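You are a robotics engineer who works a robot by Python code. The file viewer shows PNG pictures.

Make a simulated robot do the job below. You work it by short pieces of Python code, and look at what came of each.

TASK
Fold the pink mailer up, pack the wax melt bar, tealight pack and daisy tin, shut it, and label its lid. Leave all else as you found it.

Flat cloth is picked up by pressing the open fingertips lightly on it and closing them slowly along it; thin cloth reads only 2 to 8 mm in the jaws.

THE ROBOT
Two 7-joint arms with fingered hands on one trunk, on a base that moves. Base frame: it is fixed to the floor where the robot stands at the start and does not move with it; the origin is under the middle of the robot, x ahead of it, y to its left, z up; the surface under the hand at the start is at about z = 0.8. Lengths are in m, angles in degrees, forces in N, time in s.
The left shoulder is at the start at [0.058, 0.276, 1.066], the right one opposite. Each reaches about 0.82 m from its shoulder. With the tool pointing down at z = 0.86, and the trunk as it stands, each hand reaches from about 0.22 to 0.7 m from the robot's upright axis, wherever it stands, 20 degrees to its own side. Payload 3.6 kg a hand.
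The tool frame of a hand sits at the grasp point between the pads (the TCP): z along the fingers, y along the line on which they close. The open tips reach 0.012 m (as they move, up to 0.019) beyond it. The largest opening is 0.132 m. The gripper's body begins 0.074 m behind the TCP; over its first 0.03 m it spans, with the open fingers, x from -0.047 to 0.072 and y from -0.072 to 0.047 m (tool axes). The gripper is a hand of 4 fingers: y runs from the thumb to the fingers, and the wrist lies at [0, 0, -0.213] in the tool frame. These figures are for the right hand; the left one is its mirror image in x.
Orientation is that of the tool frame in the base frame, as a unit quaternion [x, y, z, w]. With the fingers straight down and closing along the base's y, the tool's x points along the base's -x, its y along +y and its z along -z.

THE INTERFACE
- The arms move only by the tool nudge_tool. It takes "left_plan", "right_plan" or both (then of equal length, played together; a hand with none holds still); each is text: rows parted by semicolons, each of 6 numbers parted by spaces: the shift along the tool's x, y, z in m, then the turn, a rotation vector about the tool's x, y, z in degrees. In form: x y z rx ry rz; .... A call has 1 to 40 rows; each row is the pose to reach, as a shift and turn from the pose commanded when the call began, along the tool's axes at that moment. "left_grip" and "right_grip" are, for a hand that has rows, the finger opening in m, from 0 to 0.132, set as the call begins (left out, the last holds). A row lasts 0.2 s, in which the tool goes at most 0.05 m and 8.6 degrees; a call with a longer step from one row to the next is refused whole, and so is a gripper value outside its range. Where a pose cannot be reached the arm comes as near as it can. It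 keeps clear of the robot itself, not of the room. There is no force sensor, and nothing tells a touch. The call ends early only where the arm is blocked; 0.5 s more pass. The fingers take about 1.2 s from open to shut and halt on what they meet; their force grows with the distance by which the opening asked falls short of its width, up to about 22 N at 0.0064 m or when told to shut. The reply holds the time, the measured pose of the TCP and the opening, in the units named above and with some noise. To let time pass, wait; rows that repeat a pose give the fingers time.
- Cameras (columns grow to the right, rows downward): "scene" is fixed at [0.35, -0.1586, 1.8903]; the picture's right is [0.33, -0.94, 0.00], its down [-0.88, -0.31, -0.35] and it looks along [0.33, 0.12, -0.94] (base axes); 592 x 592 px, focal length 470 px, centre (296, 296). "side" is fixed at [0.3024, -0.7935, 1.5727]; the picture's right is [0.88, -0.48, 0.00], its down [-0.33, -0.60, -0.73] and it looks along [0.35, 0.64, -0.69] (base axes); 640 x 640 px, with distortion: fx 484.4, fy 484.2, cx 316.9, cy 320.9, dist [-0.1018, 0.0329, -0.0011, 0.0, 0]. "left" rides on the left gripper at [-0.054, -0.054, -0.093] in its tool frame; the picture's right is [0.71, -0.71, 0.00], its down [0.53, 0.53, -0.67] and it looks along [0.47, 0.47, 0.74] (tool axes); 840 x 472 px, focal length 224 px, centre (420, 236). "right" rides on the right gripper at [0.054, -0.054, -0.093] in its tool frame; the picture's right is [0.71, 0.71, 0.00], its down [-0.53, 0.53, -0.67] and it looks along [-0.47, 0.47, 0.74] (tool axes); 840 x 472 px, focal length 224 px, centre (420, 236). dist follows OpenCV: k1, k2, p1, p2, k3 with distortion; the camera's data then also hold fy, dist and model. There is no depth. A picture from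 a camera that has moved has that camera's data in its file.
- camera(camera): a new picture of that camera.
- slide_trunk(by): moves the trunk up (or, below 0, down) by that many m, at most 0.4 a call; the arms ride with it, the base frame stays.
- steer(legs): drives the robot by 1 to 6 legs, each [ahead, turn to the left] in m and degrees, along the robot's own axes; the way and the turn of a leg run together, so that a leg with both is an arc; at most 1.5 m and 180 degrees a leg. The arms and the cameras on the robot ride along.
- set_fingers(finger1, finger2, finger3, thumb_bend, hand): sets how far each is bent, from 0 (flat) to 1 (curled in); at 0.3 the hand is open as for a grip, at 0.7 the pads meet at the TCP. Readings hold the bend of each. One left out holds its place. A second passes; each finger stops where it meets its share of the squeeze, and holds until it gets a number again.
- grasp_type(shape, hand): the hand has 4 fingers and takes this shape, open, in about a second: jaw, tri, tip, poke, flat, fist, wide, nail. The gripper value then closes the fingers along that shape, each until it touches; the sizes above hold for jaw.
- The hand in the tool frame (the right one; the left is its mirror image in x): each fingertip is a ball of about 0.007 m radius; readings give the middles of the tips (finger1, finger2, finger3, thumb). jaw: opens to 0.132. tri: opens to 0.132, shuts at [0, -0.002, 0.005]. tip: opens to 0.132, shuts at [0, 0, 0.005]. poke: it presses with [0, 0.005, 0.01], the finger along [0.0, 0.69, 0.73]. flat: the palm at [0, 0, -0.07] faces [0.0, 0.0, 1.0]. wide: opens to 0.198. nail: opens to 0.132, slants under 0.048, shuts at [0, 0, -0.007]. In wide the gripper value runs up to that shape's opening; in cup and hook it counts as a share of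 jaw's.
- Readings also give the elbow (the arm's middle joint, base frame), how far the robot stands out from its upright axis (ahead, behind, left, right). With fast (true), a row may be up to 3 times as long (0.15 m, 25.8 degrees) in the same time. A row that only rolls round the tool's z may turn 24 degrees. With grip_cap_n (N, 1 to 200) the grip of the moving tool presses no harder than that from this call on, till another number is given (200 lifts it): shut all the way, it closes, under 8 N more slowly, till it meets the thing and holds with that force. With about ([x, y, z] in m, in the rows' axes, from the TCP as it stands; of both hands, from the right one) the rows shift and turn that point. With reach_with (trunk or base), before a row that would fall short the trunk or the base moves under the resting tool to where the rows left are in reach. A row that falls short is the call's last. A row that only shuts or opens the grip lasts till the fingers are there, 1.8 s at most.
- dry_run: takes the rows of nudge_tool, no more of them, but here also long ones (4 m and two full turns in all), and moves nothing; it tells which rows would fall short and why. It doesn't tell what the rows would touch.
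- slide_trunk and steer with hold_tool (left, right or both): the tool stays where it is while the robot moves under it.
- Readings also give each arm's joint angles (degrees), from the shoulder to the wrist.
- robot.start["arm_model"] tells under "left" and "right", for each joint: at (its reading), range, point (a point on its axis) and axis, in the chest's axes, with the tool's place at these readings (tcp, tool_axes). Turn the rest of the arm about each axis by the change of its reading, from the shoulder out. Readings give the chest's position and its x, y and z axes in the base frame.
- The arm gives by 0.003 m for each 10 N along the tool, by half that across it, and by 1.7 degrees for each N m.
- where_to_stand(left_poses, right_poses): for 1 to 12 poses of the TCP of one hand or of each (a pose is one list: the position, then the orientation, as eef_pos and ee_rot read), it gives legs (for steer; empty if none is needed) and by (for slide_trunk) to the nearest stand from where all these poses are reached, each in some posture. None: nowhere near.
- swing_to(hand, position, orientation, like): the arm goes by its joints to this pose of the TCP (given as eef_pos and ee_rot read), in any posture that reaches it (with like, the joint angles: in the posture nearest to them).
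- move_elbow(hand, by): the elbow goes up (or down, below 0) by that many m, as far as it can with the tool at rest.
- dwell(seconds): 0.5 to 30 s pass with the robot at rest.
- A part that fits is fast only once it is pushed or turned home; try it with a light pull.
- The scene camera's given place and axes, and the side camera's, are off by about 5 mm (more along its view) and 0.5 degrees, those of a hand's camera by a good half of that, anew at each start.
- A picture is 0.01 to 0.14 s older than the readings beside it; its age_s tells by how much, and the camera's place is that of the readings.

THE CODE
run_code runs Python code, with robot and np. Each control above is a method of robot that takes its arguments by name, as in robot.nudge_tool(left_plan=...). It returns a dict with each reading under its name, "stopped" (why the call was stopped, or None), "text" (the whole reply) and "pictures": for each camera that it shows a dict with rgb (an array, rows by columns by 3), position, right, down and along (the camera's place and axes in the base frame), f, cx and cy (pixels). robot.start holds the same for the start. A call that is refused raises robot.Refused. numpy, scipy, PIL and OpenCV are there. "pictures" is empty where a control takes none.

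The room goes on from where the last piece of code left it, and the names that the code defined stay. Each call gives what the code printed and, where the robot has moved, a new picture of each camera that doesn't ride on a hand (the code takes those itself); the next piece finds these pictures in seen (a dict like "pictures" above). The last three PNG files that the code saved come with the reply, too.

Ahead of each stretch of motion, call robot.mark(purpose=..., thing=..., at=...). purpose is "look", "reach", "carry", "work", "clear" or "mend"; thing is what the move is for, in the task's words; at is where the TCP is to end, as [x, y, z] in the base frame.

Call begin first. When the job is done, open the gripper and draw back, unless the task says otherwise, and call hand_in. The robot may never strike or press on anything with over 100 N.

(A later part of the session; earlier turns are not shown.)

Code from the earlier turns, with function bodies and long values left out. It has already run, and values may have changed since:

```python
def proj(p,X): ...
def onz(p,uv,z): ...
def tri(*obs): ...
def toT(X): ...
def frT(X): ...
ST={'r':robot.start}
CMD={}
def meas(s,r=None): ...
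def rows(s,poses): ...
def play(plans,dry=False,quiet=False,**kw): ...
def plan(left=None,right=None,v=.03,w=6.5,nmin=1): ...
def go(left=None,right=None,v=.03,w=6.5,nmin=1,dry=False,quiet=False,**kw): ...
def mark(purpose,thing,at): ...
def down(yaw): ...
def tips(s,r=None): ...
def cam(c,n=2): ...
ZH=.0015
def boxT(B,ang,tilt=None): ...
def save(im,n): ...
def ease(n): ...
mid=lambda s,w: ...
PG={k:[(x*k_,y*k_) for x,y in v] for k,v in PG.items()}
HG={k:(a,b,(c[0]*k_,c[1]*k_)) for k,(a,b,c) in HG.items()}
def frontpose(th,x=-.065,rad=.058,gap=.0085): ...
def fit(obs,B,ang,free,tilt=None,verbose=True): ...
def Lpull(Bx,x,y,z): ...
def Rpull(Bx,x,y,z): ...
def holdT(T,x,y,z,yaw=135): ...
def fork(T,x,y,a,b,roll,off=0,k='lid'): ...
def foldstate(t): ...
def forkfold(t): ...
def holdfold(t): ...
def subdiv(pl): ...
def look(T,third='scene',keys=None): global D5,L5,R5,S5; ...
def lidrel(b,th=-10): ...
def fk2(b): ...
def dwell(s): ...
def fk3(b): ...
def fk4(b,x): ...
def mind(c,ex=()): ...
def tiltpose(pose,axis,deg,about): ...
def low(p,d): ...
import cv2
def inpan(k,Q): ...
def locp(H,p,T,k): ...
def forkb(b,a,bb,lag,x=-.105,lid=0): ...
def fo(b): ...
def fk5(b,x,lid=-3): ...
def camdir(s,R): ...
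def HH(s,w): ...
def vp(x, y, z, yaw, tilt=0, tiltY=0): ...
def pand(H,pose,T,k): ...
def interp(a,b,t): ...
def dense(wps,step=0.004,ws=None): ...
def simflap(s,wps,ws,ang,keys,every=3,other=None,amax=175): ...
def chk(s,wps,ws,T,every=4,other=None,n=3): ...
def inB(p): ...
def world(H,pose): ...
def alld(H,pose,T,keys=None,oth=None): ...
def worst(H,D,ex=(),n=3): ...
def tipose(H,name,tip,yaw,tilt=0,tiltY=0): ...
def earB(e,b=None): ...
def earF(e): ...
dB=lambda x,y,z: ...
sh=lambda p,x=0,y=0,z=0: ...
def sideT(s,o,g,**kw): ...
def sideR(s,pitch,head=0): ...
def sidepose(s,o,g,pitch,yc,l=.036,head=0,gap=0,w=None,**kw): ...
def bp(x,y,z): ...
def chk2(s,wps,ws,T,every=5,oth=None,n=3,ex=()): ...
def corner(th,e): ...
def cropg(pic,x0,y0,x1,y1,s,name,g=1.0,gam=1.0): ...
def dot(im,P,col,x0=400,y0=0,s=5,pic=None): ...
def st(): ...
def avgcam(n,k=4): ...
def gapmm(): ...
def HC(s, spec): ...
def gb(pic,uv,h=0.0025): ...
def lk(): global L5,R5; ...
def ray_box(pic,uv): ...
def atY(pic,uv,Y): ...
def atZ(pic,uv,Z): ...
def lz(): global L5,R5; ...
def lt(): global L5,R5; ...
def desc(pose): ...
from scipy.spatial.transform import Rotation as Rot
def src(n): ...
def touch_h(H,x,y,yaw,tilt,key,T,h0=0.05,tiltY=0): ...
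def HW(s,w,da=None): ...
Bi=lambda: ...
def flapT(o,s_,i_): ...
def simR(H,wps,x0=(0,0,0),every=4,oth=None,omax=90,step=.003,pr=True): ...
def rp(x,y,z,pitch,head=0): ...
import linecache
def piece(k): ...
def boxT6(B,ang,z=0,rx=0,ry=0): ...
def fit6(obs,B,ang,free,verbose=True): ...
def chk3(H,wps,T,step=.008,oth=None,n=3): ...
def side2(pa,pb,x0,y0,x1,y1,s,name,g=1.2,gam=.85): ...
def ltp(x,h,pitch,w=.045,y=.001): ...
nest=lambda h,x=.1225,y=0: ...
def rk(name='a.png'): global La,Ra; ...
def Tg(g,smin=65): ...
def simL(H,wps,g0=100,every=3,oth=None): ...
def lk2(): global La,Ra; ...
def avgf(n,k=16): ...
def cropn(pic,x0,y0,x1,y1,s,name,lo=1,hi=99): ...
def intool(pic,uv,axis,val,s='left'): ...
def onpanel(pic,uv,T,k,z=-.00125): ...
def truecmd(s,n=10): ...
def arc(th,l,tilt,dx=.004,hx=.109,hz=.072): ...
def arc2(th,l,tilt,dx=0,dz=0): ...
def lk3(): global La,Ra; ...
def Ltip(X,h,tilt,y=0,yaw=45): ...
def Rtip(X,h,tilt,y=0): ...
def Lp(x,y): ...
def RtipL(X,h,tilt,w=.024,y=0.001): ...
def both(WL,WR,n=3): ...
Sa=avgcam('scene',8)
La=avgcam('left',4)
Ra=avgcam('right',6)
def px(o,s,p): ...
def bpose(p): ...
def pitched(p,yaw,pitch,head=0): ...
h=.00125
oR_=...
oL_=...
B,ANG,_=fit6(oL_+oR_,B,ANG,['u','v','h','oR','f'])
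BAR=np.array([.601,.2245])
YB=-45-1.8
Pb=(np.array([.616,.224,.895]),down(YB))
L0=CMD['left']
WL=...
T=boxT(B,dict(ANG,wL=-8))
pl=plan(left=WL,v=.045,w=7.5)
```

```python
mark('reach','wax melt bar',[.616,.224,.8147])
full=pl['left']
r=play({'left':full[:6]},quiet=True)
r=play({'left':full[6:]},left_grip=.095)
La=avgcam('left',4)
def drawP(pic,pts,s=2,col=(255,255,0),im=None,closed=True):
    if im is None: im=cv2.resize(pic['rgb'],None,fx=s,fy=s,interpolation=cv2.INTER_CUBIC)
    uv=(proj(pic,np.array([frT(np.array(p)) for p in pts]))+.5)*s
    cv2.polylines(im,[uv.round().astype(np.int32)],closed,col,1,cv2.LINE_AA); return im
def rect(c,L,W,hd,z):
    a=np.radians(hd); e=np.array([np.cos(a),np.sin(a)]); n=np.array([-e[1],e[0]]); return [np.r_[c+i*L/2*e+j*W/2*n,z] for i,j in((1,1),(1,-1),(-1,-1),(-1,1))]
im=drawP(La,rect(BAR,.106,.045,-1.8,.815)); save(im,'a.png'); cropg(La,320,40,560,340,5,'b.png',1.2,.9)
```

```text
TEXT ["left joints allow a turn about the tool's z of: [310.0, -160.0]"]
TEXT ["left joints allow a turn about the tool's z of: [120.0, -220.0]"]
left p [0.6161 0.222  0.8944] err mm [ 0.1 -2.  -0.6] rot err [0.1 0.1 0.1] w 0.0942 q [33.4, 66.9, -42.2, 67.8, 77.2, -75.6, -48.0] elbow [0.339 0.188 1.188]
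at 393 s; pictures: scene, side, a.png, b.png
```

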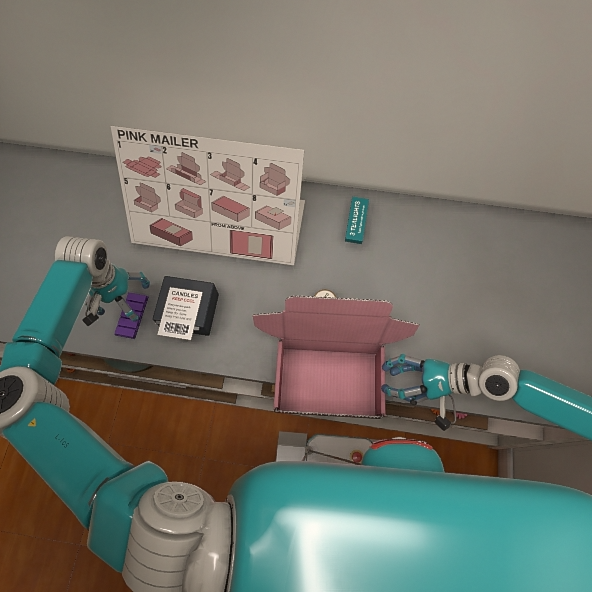

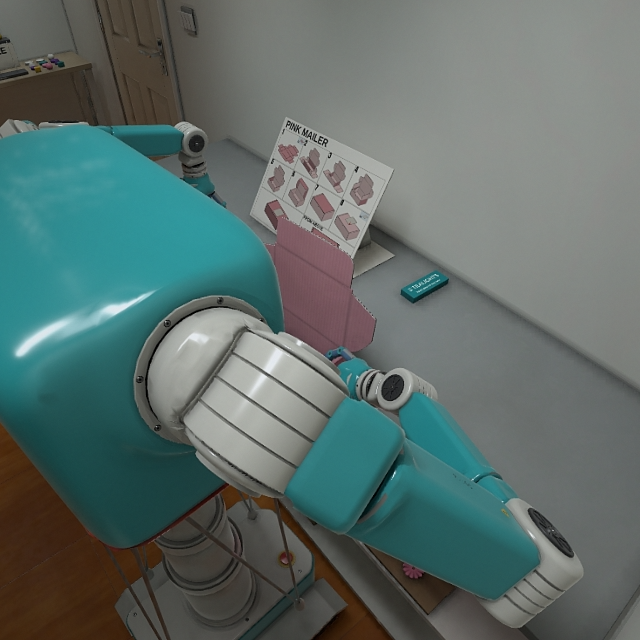

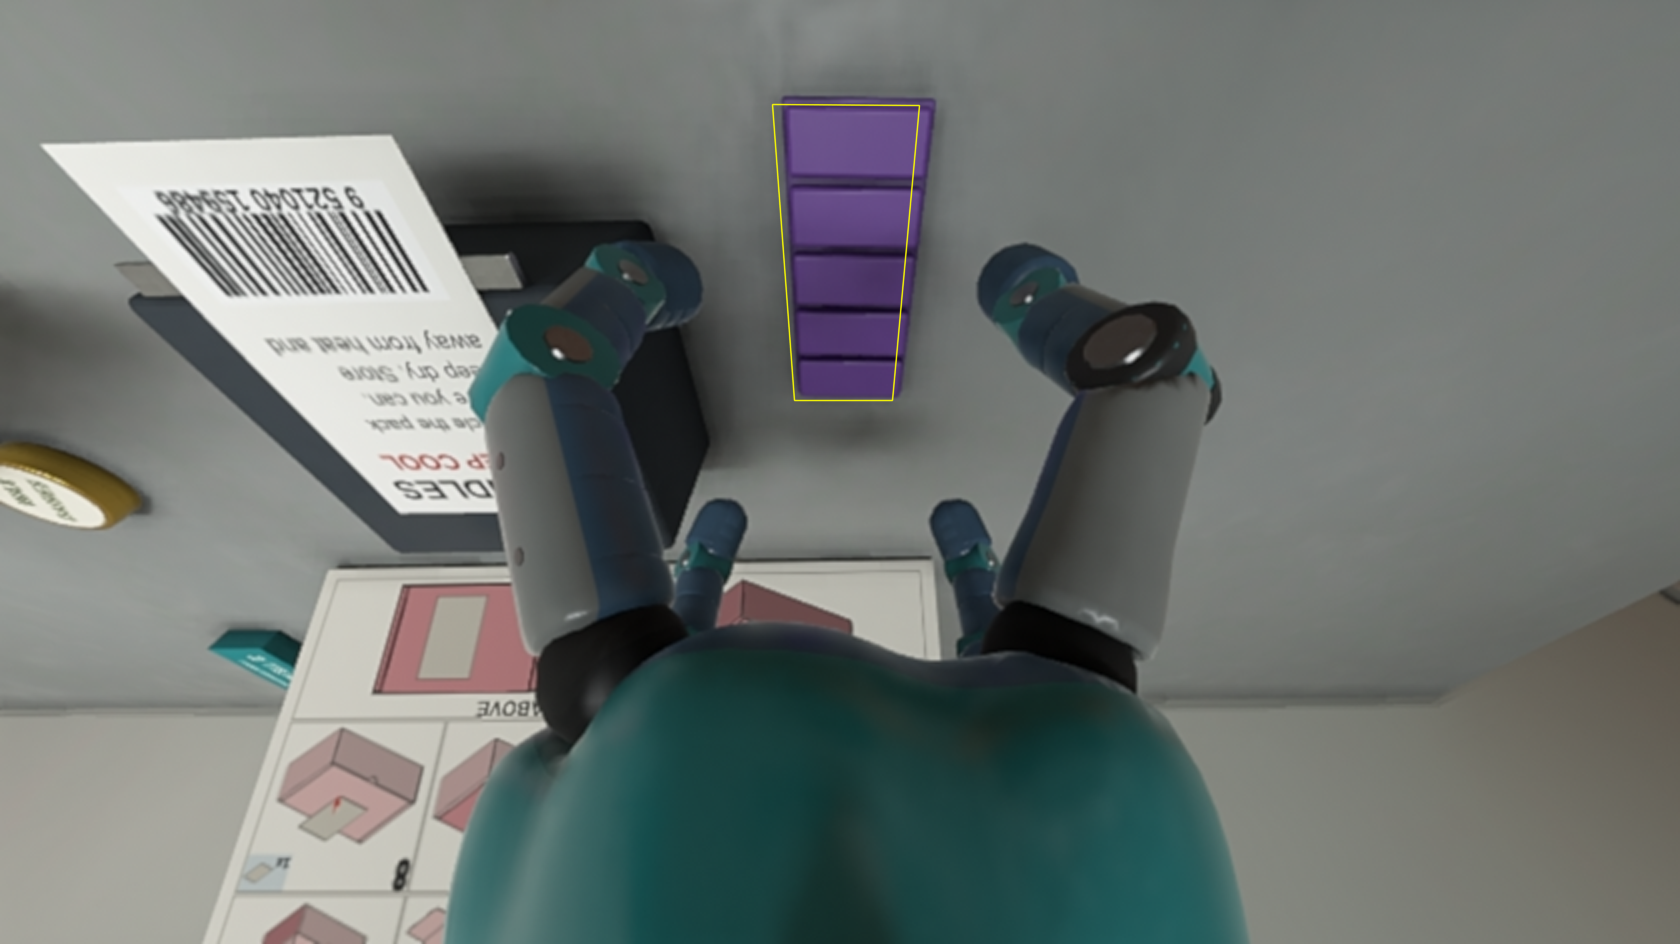

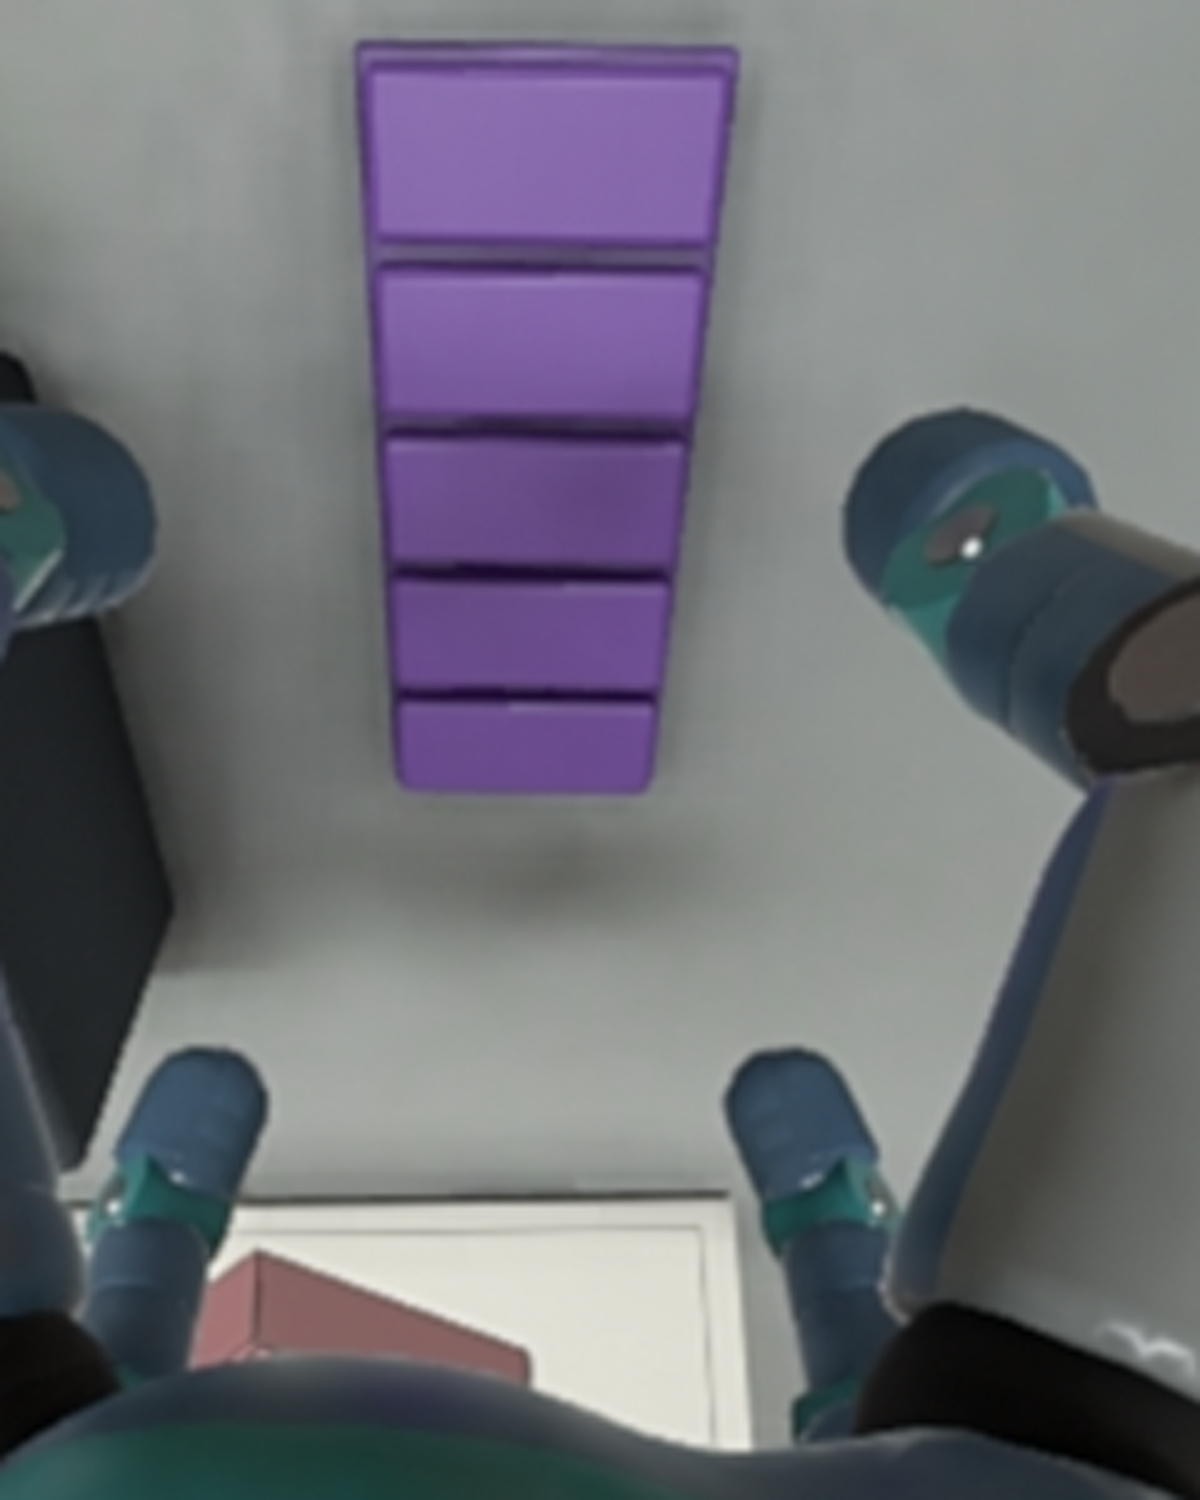

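```python
Sa=avgcam('scene',6); LaBar=La
for z in(.813,.815,.817):
    Q=np.array([toT(onz(La,px((320,40),5,p),z)) for p in[(368,68),(730,68),(652,793),(398,793)]]); print(z,Q.round(4).tolist(),Q.mean(0).round(4))
print('slab',[toT(onz(La,px((320,40),5,p),.806)).round(4) for p in[(357,42),(740,47)]])
cropg(Sa,145,270,225,350,14,'a.png',1.0,1); cropg(La,0,50,360,290,5,'b.png',1.1,.9); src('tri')
Lm=meas('left'); print(inB(Lm[0]))
```

```text
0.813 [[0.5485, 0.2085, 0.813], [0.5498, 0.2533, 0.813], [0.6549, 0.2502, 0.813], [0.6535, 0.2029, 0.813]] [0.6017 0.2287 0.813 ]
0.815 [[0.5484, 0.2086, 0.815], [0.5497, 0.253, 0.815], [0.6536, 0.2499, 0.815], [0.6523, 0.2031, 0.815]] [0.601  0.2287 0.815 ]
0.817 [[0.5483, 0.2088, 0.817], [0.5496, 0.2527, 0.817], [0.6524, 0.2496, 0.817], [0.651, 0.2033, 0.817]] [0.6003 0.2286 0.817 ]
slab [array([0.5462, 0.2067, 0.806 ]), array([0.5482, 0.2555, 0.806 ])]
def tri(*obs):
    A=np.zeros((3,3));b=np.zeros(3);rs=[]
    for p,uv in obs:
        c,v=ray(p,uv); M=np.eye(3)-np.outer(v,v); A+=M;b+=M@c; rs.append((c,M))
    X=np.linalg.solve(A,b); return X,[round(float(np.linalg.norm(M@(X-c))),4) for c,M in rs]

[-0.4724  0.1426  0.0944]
at 393 s; pictures: a.png, b.png
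```

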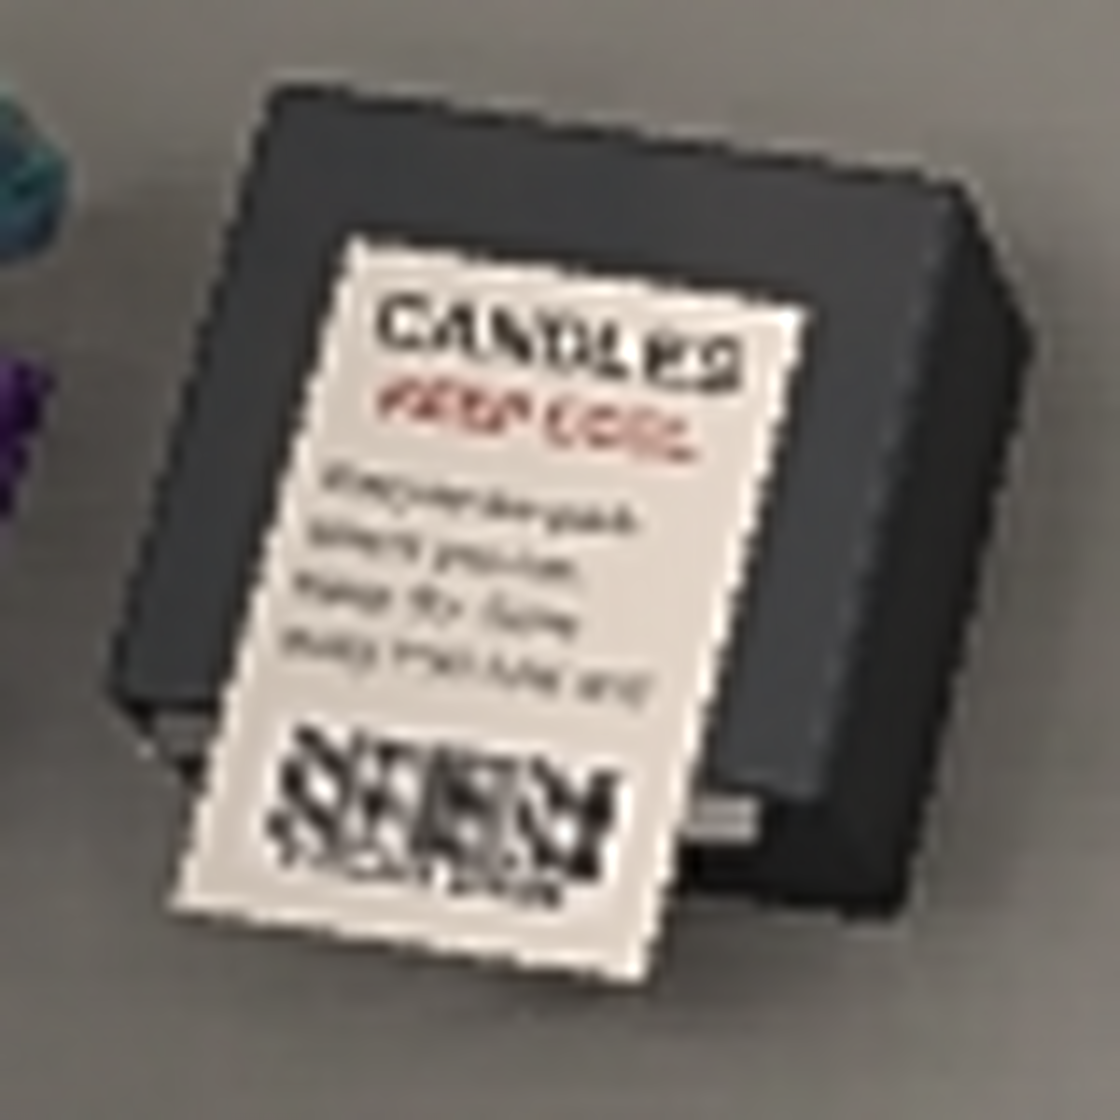

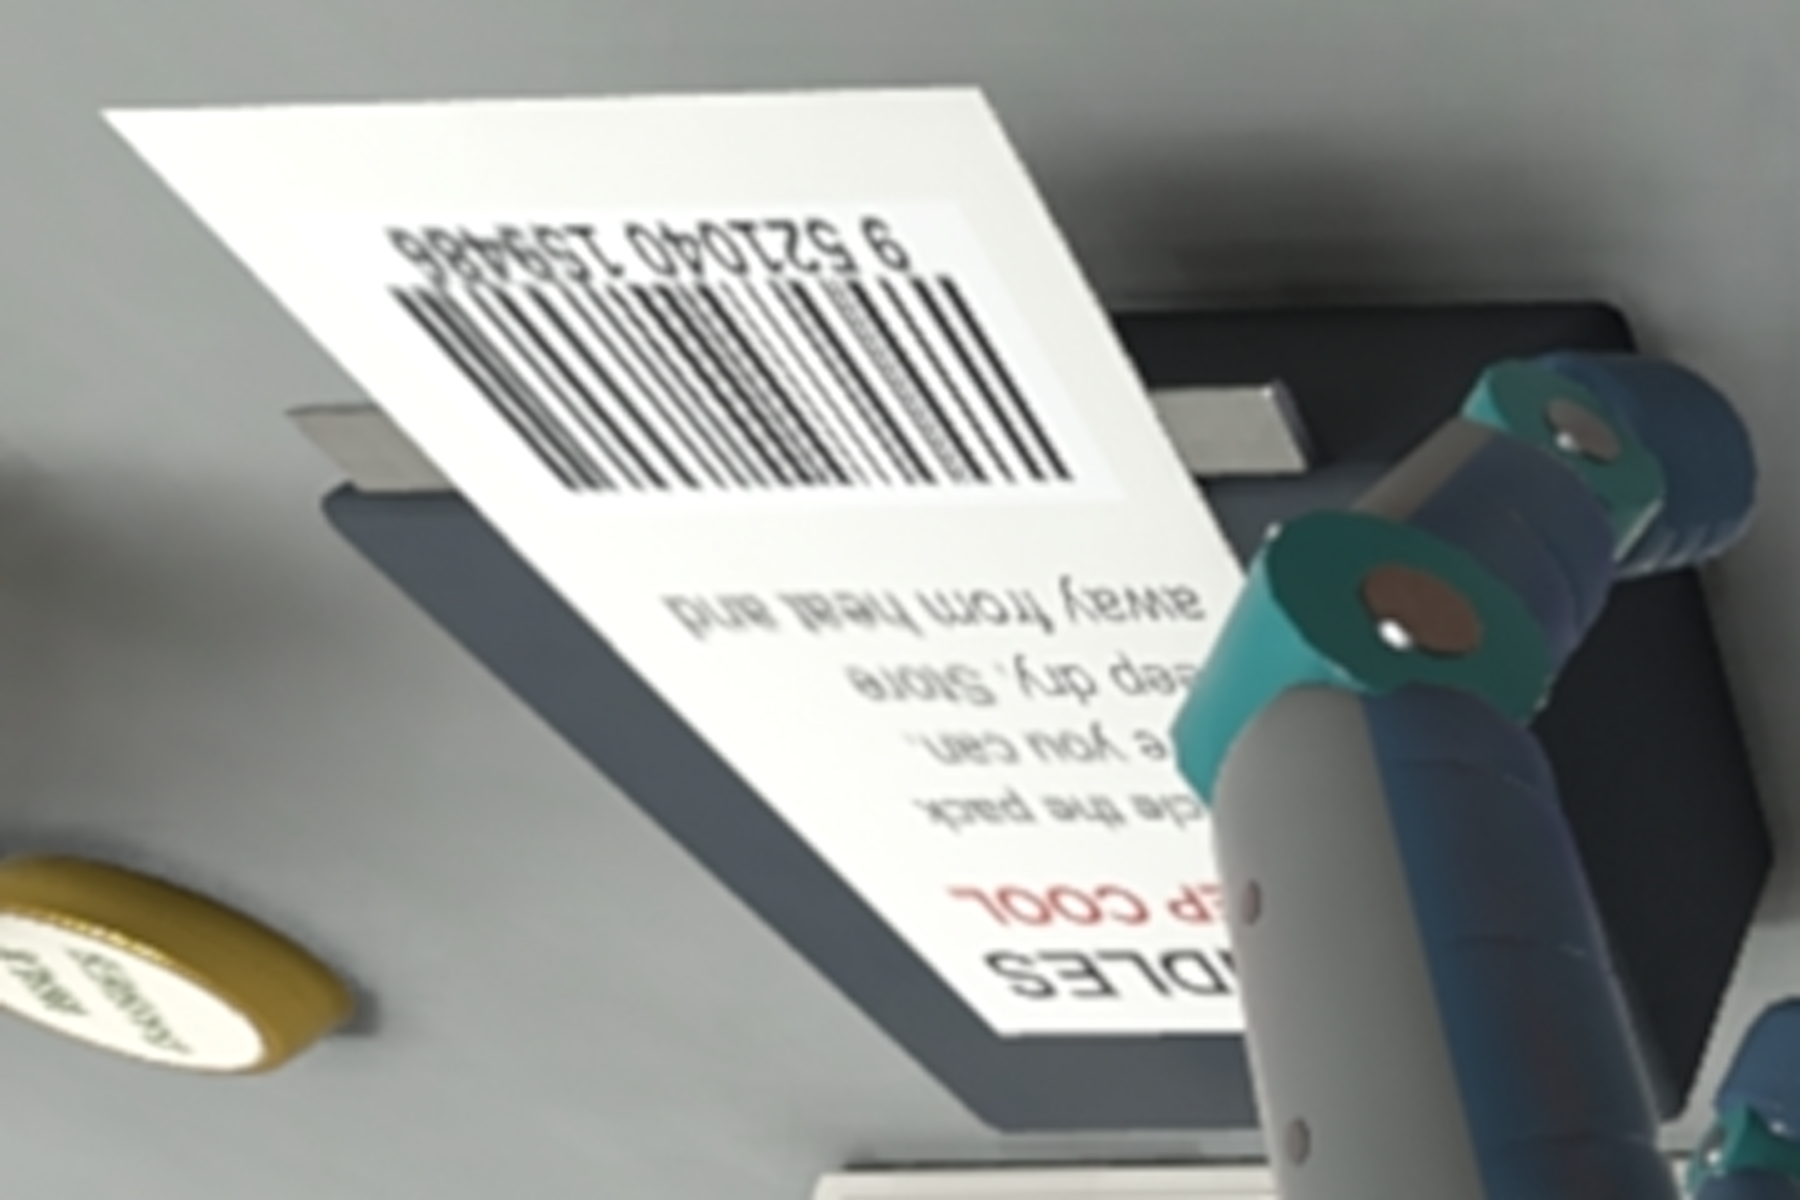

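```python
SaBar=Sa
for nm,a,b in(('label FR',(100,108),(645,988)),('label FL',(980,87),(170,908)),('label RR',(1000,1035),(808,310))):
    X,e=tri((La,px((0,50),5,a)),(Sa,px((145,270),14,b))); print(nm,toT(X).round(4),e)
Pg=(np.array([.588,.2315,.8147]),down(YB))
mark('reach','wax melt bar',Pg[0])
r=go(left=[(np.array([.593,.2305,.858]),down(YB)),Pg],v=.022)
r=play({'left':[Pg]},left_grip=.055); print(ST['r']['left_fingertips'],[t.round(4) for t in tips('left')])
La=avgcam('left',3); cropg(La,200,0,640,400,3,'a.png',1.4,.8)
```

```text
label FR [0.5469 0.0521 0.8724] [0.0001, 0.0001]
label FL [0.5479 0.1294 0.8729] [0.0001, 0.0001]
label RR [0.6626 0.0515 0.8737] [0.0004, 0.0004]
TEXT ["left joints allow a turn about the tool's z of: [120.0, -230.0]"]
left p [0.5868 0.2311 0.8145] err mm [-1.2 -0.4 -0.2] rot err [0.1 0.  0. ] w 0.0942 q [27.5, 61.5, -43.2, 60.7, 75.0, -66.5, -52.5] elbow [0.329 0.175 1.15 ]
TEXT ["left joints allow a turn about the tool's z of: [120.0, -230.0]"]
left p [0.586  0.2319 0.814 ] err mm [-2.   0.4 -0.7] rot err [0.2 0.1 0. ] w 0.0672 q [27.5, 61.6, -43.2, 60.8, 75.0, -66.5, -52.4] elbow [0.328 0.174 1.152]
[[-0.0405, -0.0011, 0.0047], [0.0007, 0.0415, 0.0036], [0.0389, -0.0005, 0.0052], [-0.0005, -0.0395, 0.0052]] [array([0.5557, 0.205 , 0.8092]), array([0.6149, 0.2022, 0.8103]), array([0.614 , 0.2589, 0.8089]), array([0.5585, 0.2603, 0.8089])]
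at 395 s; pictures: scene, side, a.png
```

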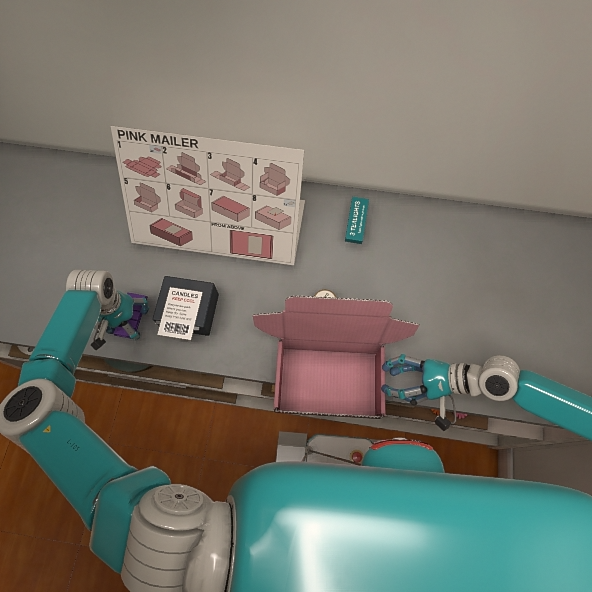

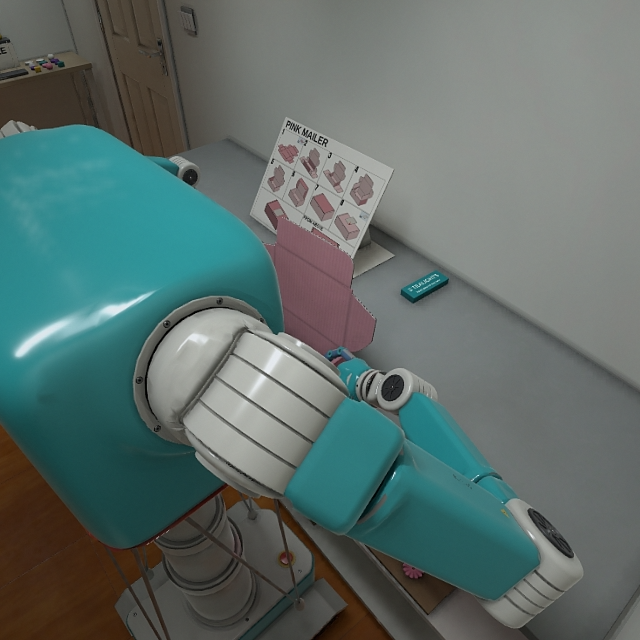

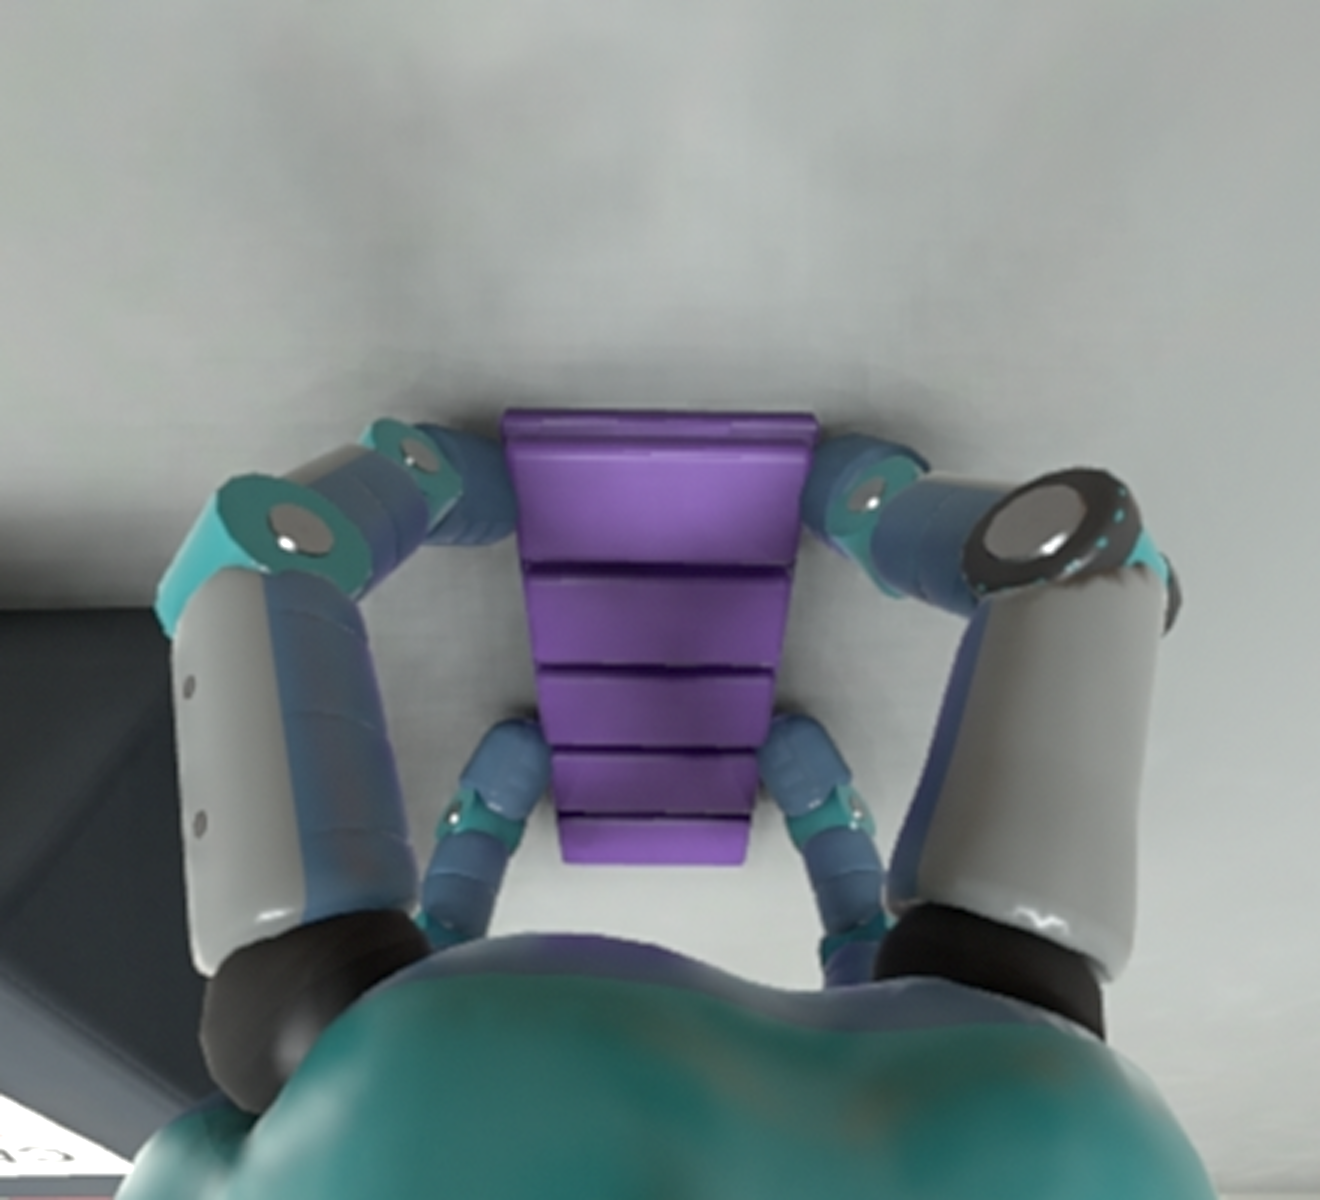

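```python
print(st())
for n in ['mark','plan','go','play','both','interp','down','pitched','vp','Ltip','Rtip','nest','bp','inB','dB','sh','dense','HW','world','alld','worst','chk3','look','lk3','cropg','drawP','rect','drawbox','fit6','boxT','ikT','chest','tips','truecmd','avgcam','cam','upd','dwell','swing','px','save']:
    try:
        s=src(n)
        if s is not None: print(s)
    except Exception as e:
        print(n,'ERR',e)
```

```text
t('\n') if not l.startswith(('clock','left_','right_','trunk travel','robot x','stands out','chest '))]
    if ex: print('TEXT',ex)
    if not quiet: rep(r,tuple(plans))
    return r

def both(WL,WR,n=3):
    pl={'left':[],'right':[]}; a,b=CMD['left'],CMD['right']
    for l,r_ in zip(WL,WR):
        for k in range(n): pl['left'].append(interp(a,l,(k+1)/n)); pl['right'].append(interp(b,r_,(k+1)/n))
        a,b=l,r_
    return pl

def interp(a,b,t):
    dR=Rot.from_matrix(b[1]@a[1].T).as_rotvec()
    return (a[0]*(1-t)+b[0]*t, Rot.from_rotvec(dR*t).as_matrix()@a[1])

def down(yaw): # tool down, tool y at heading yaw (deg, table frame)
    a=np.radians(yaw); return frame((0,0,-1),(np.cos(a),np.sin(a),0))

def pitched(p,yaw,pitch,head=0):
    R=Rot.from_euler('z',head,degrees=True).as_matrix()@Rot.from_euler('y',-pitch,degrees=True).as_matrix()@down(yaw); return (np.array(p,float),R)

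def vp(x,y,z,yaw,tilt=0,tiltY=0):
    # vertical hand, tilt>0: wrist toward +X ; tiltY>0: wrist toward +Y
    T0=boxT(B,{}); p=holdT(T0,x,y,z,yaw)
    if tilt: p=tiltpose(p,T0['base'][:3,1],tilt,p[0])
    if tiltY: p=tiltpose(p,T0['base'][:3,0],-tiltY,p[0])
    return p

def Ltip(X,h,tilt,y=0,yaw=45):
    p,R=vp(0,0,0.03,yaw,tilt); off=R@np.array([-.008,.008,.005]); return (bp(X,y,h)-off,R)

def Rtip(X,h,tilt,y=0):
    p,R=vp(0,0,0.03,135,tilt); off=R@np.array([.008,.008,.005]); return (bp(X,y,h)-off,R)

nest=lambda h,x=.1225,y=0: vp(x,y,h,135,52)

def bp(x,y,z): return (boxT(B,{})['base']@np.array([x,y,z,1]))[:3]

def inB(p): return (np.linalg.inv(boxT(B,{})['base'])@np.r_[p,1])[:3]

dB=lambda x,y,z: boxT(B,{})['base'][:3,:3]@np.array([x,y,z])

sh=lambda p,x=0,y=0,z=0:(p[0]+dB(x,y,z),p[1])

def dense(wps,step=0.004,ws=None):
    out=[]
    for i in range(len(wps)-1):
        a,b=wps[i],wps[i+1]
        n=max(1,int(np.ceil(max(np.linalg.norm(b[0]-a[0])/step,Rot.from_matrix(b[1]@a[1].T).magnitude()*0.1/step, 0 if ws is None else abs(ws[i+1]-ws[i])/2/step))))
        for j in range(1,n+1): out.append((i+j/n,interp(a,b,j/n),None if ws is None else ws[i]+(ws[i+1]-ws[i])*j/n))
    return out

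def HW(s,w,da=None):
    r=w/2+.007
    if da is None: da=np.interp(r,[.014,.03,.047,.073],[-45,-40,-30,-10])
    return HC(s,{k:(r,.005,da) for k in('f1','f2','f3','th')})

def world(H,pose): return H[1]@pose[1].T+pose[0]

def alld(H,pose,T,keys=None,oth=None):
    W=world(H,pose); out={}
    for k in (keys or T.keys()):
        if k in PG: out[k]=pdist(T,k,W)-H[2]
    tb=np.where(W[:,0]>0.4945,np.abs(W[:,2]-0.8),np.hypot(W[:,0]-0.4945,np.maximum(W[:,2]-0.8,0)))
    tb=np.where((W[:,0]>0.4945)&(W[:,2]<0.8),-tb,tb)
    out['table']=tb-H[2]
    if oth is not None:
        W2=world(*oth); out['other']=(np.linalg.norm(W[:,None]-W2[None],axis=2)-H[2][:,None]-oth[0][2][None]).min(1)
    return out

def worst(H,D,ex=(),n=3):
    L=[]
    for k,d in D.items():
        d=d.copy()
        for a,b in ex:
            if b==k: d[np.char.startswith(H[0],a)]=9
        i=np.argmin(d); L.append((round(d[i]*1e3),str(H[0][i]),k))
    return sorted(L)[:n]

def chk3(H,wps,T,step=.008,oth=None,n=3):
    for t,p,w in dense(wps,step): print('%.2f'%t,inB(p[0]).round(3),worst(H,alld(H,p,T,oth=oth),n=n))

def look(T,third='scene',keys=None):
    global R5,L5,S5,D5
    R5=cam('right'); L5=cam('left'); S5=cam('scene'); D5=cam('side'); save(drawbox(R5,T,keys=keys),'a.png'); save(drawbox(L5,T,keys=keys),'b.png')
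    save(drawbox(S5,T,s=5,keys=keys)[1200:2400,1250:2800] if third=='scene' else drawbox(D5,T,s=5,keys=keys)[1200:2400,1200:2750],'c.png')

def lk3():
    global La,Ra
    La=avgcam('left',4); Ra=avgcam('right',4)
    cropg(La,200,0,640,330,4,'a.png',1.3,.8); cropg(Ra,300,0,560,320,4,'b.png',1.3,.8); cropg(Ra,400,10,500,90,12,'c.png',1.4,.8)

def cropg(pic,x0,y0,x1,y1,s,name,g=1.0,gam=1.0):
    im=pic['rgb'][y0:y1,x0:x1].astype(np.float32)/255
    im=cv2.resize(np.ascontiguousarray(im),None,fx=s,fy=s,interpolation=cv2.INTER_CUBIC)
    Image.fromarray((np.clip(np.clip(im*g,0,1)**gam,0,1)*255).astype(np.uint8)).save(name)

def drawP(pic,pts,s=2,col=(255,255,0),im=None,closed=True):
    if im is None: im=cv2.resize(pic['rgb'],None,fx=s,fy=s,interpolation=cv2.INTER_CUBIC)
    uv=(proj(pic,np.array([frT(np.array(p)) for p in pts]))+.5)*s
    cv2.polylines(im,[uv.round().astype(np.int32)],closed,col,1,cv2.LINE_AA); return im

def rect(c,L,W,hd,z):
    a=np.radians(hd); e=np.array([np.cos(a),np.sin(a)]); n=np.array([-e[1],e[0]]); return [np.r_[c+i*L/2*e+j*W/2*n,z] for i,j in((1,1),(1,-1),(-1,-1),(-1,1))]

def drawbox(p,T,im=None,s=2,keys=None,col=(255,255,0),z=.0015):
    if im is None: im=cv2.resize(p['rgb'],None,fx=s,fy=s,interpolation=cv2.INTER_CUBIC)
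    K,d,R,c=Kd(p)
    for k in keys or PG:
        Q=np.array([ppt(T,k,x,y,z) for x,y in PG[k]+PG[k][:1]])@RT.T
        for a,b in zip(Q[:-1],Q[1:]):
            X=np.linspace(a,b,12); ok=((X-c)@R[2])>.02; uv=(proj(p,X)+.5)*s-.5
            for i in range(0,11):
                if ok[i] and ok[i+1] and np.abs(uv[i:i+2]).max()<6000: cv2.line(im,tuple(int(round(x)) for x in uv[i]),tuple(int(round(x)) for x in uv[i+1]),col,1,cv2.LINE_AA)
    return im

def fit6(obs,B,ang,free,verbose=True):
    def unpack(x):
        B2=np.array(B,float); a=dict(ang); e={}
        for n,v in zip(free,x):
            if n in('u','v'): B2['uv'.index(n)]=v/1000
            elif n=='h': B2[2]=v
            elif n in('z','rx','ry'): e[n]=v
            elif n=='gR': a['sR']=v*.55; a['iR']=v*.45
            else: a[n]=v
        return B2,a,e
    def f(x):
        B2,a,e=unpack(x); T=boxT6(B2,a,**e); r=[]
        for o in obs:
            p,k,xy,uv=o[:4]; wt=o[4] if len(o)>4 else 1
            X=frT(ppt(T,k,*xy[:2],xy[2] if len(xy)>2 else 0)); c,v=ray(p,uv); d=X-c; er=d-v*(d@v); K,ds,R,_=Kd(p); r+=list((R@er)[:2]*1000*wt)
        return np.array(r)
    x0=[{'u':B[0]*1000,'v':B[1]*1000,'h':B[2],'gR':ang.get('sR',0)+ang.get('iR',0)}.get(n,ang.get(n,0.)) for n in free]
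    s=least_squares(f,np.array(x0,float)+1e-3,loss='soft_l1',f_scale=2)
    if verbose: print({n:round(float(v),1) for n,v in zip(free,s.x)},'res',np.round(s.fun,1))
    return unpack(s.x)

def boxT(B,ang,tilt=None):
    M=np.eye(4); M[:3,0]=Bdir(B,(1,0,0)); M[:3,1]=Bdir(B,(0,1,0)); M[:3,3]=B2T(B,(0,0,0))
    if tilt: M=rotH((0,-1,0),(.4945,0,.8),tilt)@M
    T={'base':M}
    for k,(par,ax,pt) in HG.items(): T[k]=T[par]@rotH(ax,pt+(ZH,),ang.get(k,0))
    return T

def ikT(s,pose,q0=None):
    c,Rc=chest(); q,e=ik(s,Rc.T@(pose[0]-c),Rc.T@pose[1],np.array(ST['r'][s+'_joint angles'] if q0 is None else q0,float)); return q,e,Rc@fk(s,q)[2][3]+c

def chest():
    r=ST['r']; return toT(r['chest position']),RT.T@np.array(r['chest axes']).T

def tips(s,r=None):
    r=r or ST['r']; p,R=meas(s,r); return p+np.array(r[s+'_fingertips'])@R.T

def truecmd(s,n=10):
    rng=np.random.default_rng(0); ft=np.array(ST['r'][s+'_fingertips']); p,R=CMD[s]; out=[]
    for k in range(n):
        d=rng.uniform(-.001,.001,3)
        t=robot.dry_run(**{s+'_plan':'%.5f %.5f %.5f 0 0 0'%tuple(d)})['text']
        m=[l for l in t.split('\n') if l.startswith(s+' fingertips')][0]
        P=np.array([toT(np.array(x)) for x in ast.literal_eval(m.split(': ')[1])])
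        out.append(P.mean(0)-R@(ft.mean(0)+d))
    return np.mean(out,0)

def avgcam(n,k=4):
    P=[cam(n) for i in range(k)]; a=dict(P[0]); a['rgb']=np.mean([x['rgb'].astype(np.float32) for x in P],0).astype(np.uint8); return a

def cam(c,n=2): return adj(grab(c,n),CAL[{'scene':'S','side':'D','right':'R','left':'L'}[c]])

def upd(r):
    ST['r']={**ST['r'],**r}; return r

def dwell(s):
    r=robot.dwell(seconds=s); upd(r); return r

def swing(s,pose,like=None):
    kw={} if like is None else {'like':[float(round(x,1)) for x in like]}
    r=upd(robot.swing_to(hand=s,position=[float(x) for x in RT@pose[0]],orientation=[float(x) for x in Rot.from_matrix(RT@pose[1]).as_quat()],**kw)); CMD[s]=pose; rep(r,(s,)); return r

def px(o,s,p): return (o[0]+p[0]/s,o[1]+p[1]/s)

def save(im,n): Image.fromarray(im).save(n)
at 395 s; pictures: none, as the robot has not moved
```

```python
print(st())
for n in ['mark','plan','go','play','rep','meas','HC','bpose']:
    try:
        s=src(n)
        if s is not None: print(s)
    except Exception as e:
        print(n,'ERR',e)
print(B,ANG,BAR,YB)
print(PG)
print(HG,ZH)
```

```text
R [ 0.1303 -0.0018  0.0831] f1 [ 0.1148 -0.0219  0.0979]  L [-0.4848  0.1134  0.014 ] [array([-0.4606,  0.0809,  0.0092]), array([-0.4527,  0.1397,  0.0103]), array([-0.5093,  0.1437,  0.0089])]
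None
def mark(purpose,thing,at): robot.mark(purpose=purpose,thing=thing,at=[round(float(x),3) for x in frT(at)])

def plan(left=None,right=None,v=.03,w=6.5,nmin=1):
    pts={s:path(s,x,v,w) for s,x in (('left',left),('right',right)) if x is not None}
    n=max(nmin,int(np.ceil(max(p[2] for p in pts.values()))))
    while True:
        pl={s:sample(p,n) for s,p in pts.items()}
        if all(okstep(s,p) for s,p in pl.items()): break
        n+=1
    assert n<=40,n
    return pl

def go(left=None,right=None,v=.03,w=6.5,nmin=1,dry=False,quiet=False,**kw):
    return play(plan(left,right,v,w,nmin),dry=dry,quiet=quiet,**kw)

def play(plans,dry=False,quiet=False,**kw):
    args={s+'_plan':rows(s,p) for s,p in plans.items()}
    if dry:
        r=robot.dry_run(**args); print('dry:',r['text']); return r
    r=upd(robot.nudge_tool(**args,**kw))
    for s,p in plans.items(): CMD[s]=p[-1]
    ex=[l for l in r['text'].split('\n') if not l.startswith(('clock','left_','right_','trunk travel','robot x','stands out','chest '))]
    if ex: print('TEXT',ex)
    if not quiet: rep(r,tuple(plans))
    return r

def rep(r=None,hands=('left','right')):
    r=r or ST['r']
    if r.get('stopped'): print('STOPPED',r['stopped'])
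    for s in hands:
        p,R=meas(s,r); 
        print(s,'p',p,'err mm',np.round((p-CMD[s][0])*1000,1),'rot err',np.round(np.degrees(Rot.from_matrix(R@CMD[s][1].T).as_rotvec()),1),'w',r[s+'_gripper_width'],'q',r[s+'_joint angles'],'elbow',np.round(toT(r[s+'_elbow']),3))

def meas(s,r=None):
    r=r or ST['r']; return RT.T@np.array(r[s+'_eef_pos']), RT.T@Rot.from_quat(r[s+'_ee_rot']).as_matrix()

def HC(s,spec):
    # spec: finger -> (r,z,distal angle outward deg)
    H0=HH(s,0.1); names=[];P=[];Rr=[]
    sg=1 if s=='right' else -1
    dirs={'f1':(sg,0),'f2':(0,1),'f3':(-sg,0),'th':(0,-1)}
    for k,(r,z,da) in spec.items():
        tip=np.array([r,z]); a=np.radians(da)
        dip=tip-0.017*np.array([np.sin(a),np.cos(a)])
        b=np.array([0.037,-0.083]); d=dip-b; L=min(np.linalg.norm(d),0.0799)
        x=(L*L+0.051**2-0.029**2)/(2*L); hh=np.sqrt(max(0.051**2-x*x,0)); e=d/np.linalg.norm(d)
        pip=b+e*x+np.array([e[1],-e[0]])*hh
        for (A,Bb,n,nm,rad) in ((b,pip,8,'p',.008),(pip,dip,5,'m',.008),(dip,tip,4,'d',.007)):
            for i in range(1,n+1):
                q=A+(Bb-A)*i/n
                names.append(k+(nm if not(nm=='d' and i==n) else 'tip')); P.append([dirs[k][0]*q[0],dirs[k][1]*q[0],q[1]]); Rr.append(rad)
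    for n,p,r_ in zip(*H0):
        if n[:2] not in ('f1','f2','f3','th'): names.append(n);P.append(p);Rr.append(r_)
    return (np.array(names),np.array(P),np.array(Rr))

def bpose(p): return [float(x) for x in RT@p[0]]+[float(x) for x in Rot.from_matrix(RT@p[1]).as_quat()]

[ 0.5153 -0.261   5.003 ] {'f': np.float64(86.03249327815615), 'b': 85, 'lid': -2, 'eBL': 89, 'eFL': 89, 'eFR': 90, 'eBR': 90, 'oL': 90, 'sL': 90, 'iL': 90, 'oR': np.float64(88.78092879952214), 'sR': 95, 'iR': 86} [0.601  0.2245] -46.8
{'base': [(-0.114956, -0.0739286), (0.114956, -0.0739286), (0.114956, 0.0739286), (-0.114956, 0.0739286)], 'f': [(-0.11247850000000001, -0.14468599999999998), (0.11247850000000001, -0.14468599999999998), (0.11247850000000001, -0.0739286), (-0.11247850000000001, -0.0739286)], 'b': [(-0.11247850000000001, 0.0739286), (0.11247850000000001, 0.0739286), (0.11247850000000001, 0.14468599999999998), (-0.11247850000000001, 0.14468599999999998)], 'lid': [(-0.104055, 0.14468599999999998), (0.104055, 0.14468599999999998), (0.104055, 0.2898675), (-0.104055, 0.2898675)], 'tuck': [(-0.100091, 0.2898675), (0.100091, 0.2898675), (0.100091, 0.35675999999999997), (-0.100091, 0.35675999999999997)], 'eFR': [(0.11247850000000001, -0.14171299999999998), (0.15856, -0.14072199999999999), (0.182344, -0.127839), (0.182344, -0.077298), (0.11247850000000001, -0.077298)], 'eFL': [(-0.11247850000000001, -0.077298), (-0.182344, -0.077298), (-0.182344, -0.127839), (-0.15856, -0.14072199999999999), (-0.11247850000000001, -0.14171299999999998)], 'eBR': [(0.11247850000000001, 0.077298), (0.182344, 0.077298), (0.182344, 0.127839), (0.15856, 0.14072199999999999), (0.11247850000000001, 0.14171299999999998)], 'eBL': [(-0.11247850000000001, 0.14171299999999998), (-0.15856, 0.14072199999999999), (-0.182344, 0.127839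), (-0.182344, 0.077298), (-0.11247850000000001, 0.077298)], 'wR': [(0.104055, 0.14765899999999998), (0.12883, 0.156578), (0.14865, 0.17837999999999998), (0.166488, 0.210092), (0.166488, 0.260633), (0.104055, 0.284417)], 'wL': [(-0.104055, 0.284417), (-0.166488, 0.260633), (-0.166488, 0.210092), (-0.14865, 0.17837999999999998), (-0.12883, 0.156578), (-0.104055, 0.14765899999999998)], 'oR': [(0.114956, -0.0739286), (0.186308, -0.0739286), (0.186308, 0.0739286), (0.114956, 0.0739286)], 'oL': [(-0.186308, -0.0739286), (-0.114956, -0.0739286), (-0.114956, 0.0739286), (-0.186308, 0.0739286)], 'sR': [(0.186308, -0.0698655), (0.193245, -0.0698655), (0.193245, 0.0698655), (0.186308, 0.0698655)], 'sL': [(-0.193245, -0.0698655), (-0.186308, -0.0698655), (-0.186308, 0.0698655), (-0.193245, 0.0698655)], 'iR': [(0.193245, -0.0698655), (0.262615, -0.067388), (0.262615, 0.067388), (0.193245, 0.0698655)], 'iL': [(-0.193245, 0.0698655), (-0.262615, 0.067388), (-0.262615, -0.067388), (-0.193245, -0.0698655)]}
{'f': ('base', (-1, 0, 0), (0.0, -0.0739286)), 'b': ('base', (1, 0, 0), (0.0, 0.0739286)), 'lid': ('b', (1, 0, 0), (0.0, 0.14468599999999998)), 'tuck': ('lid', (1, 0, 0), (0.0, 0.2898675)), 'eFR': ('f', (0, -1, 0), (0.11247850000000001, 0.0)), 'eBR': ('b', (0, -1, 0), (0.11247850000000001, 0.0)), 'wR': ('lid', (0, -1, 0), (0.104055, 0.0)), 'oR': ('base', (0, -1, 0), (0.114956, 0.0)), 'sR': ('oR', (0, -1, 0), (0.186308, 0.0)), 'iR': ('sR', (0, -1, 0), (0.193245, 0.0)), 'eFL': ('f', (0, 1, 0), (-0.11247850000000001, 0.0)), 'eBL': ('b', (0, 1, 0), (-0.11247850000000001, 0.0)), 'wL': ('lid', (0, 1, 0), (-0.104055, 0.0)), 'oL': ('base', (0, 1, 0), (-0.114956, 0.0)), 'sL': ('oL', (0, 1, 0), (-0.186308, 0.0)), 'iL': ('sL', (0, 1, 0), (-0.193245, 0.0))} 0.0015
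at 395 s; pictures: none, as the robot has not moved
```

```python
S=cam('scene'); D=cam('side'); L=cam('left')
save(cv2.resize(S['rgb'],None,fx=2,fy=2,interpolation=cv2.INTER_CUBIC),'a.png')
save(cv2.resize(D['rgb'],None,fx=2,fy=2,interpolation=cv2.INTER_CUBIC),'b.png')
save(cv2.resize(L['rgb'],None,fx=2,fy=2,interpolation=cv2.INTER_CUBIC),'c.png')
```

```text
at 395 s; pictures: a.png, b.png, c.png
```

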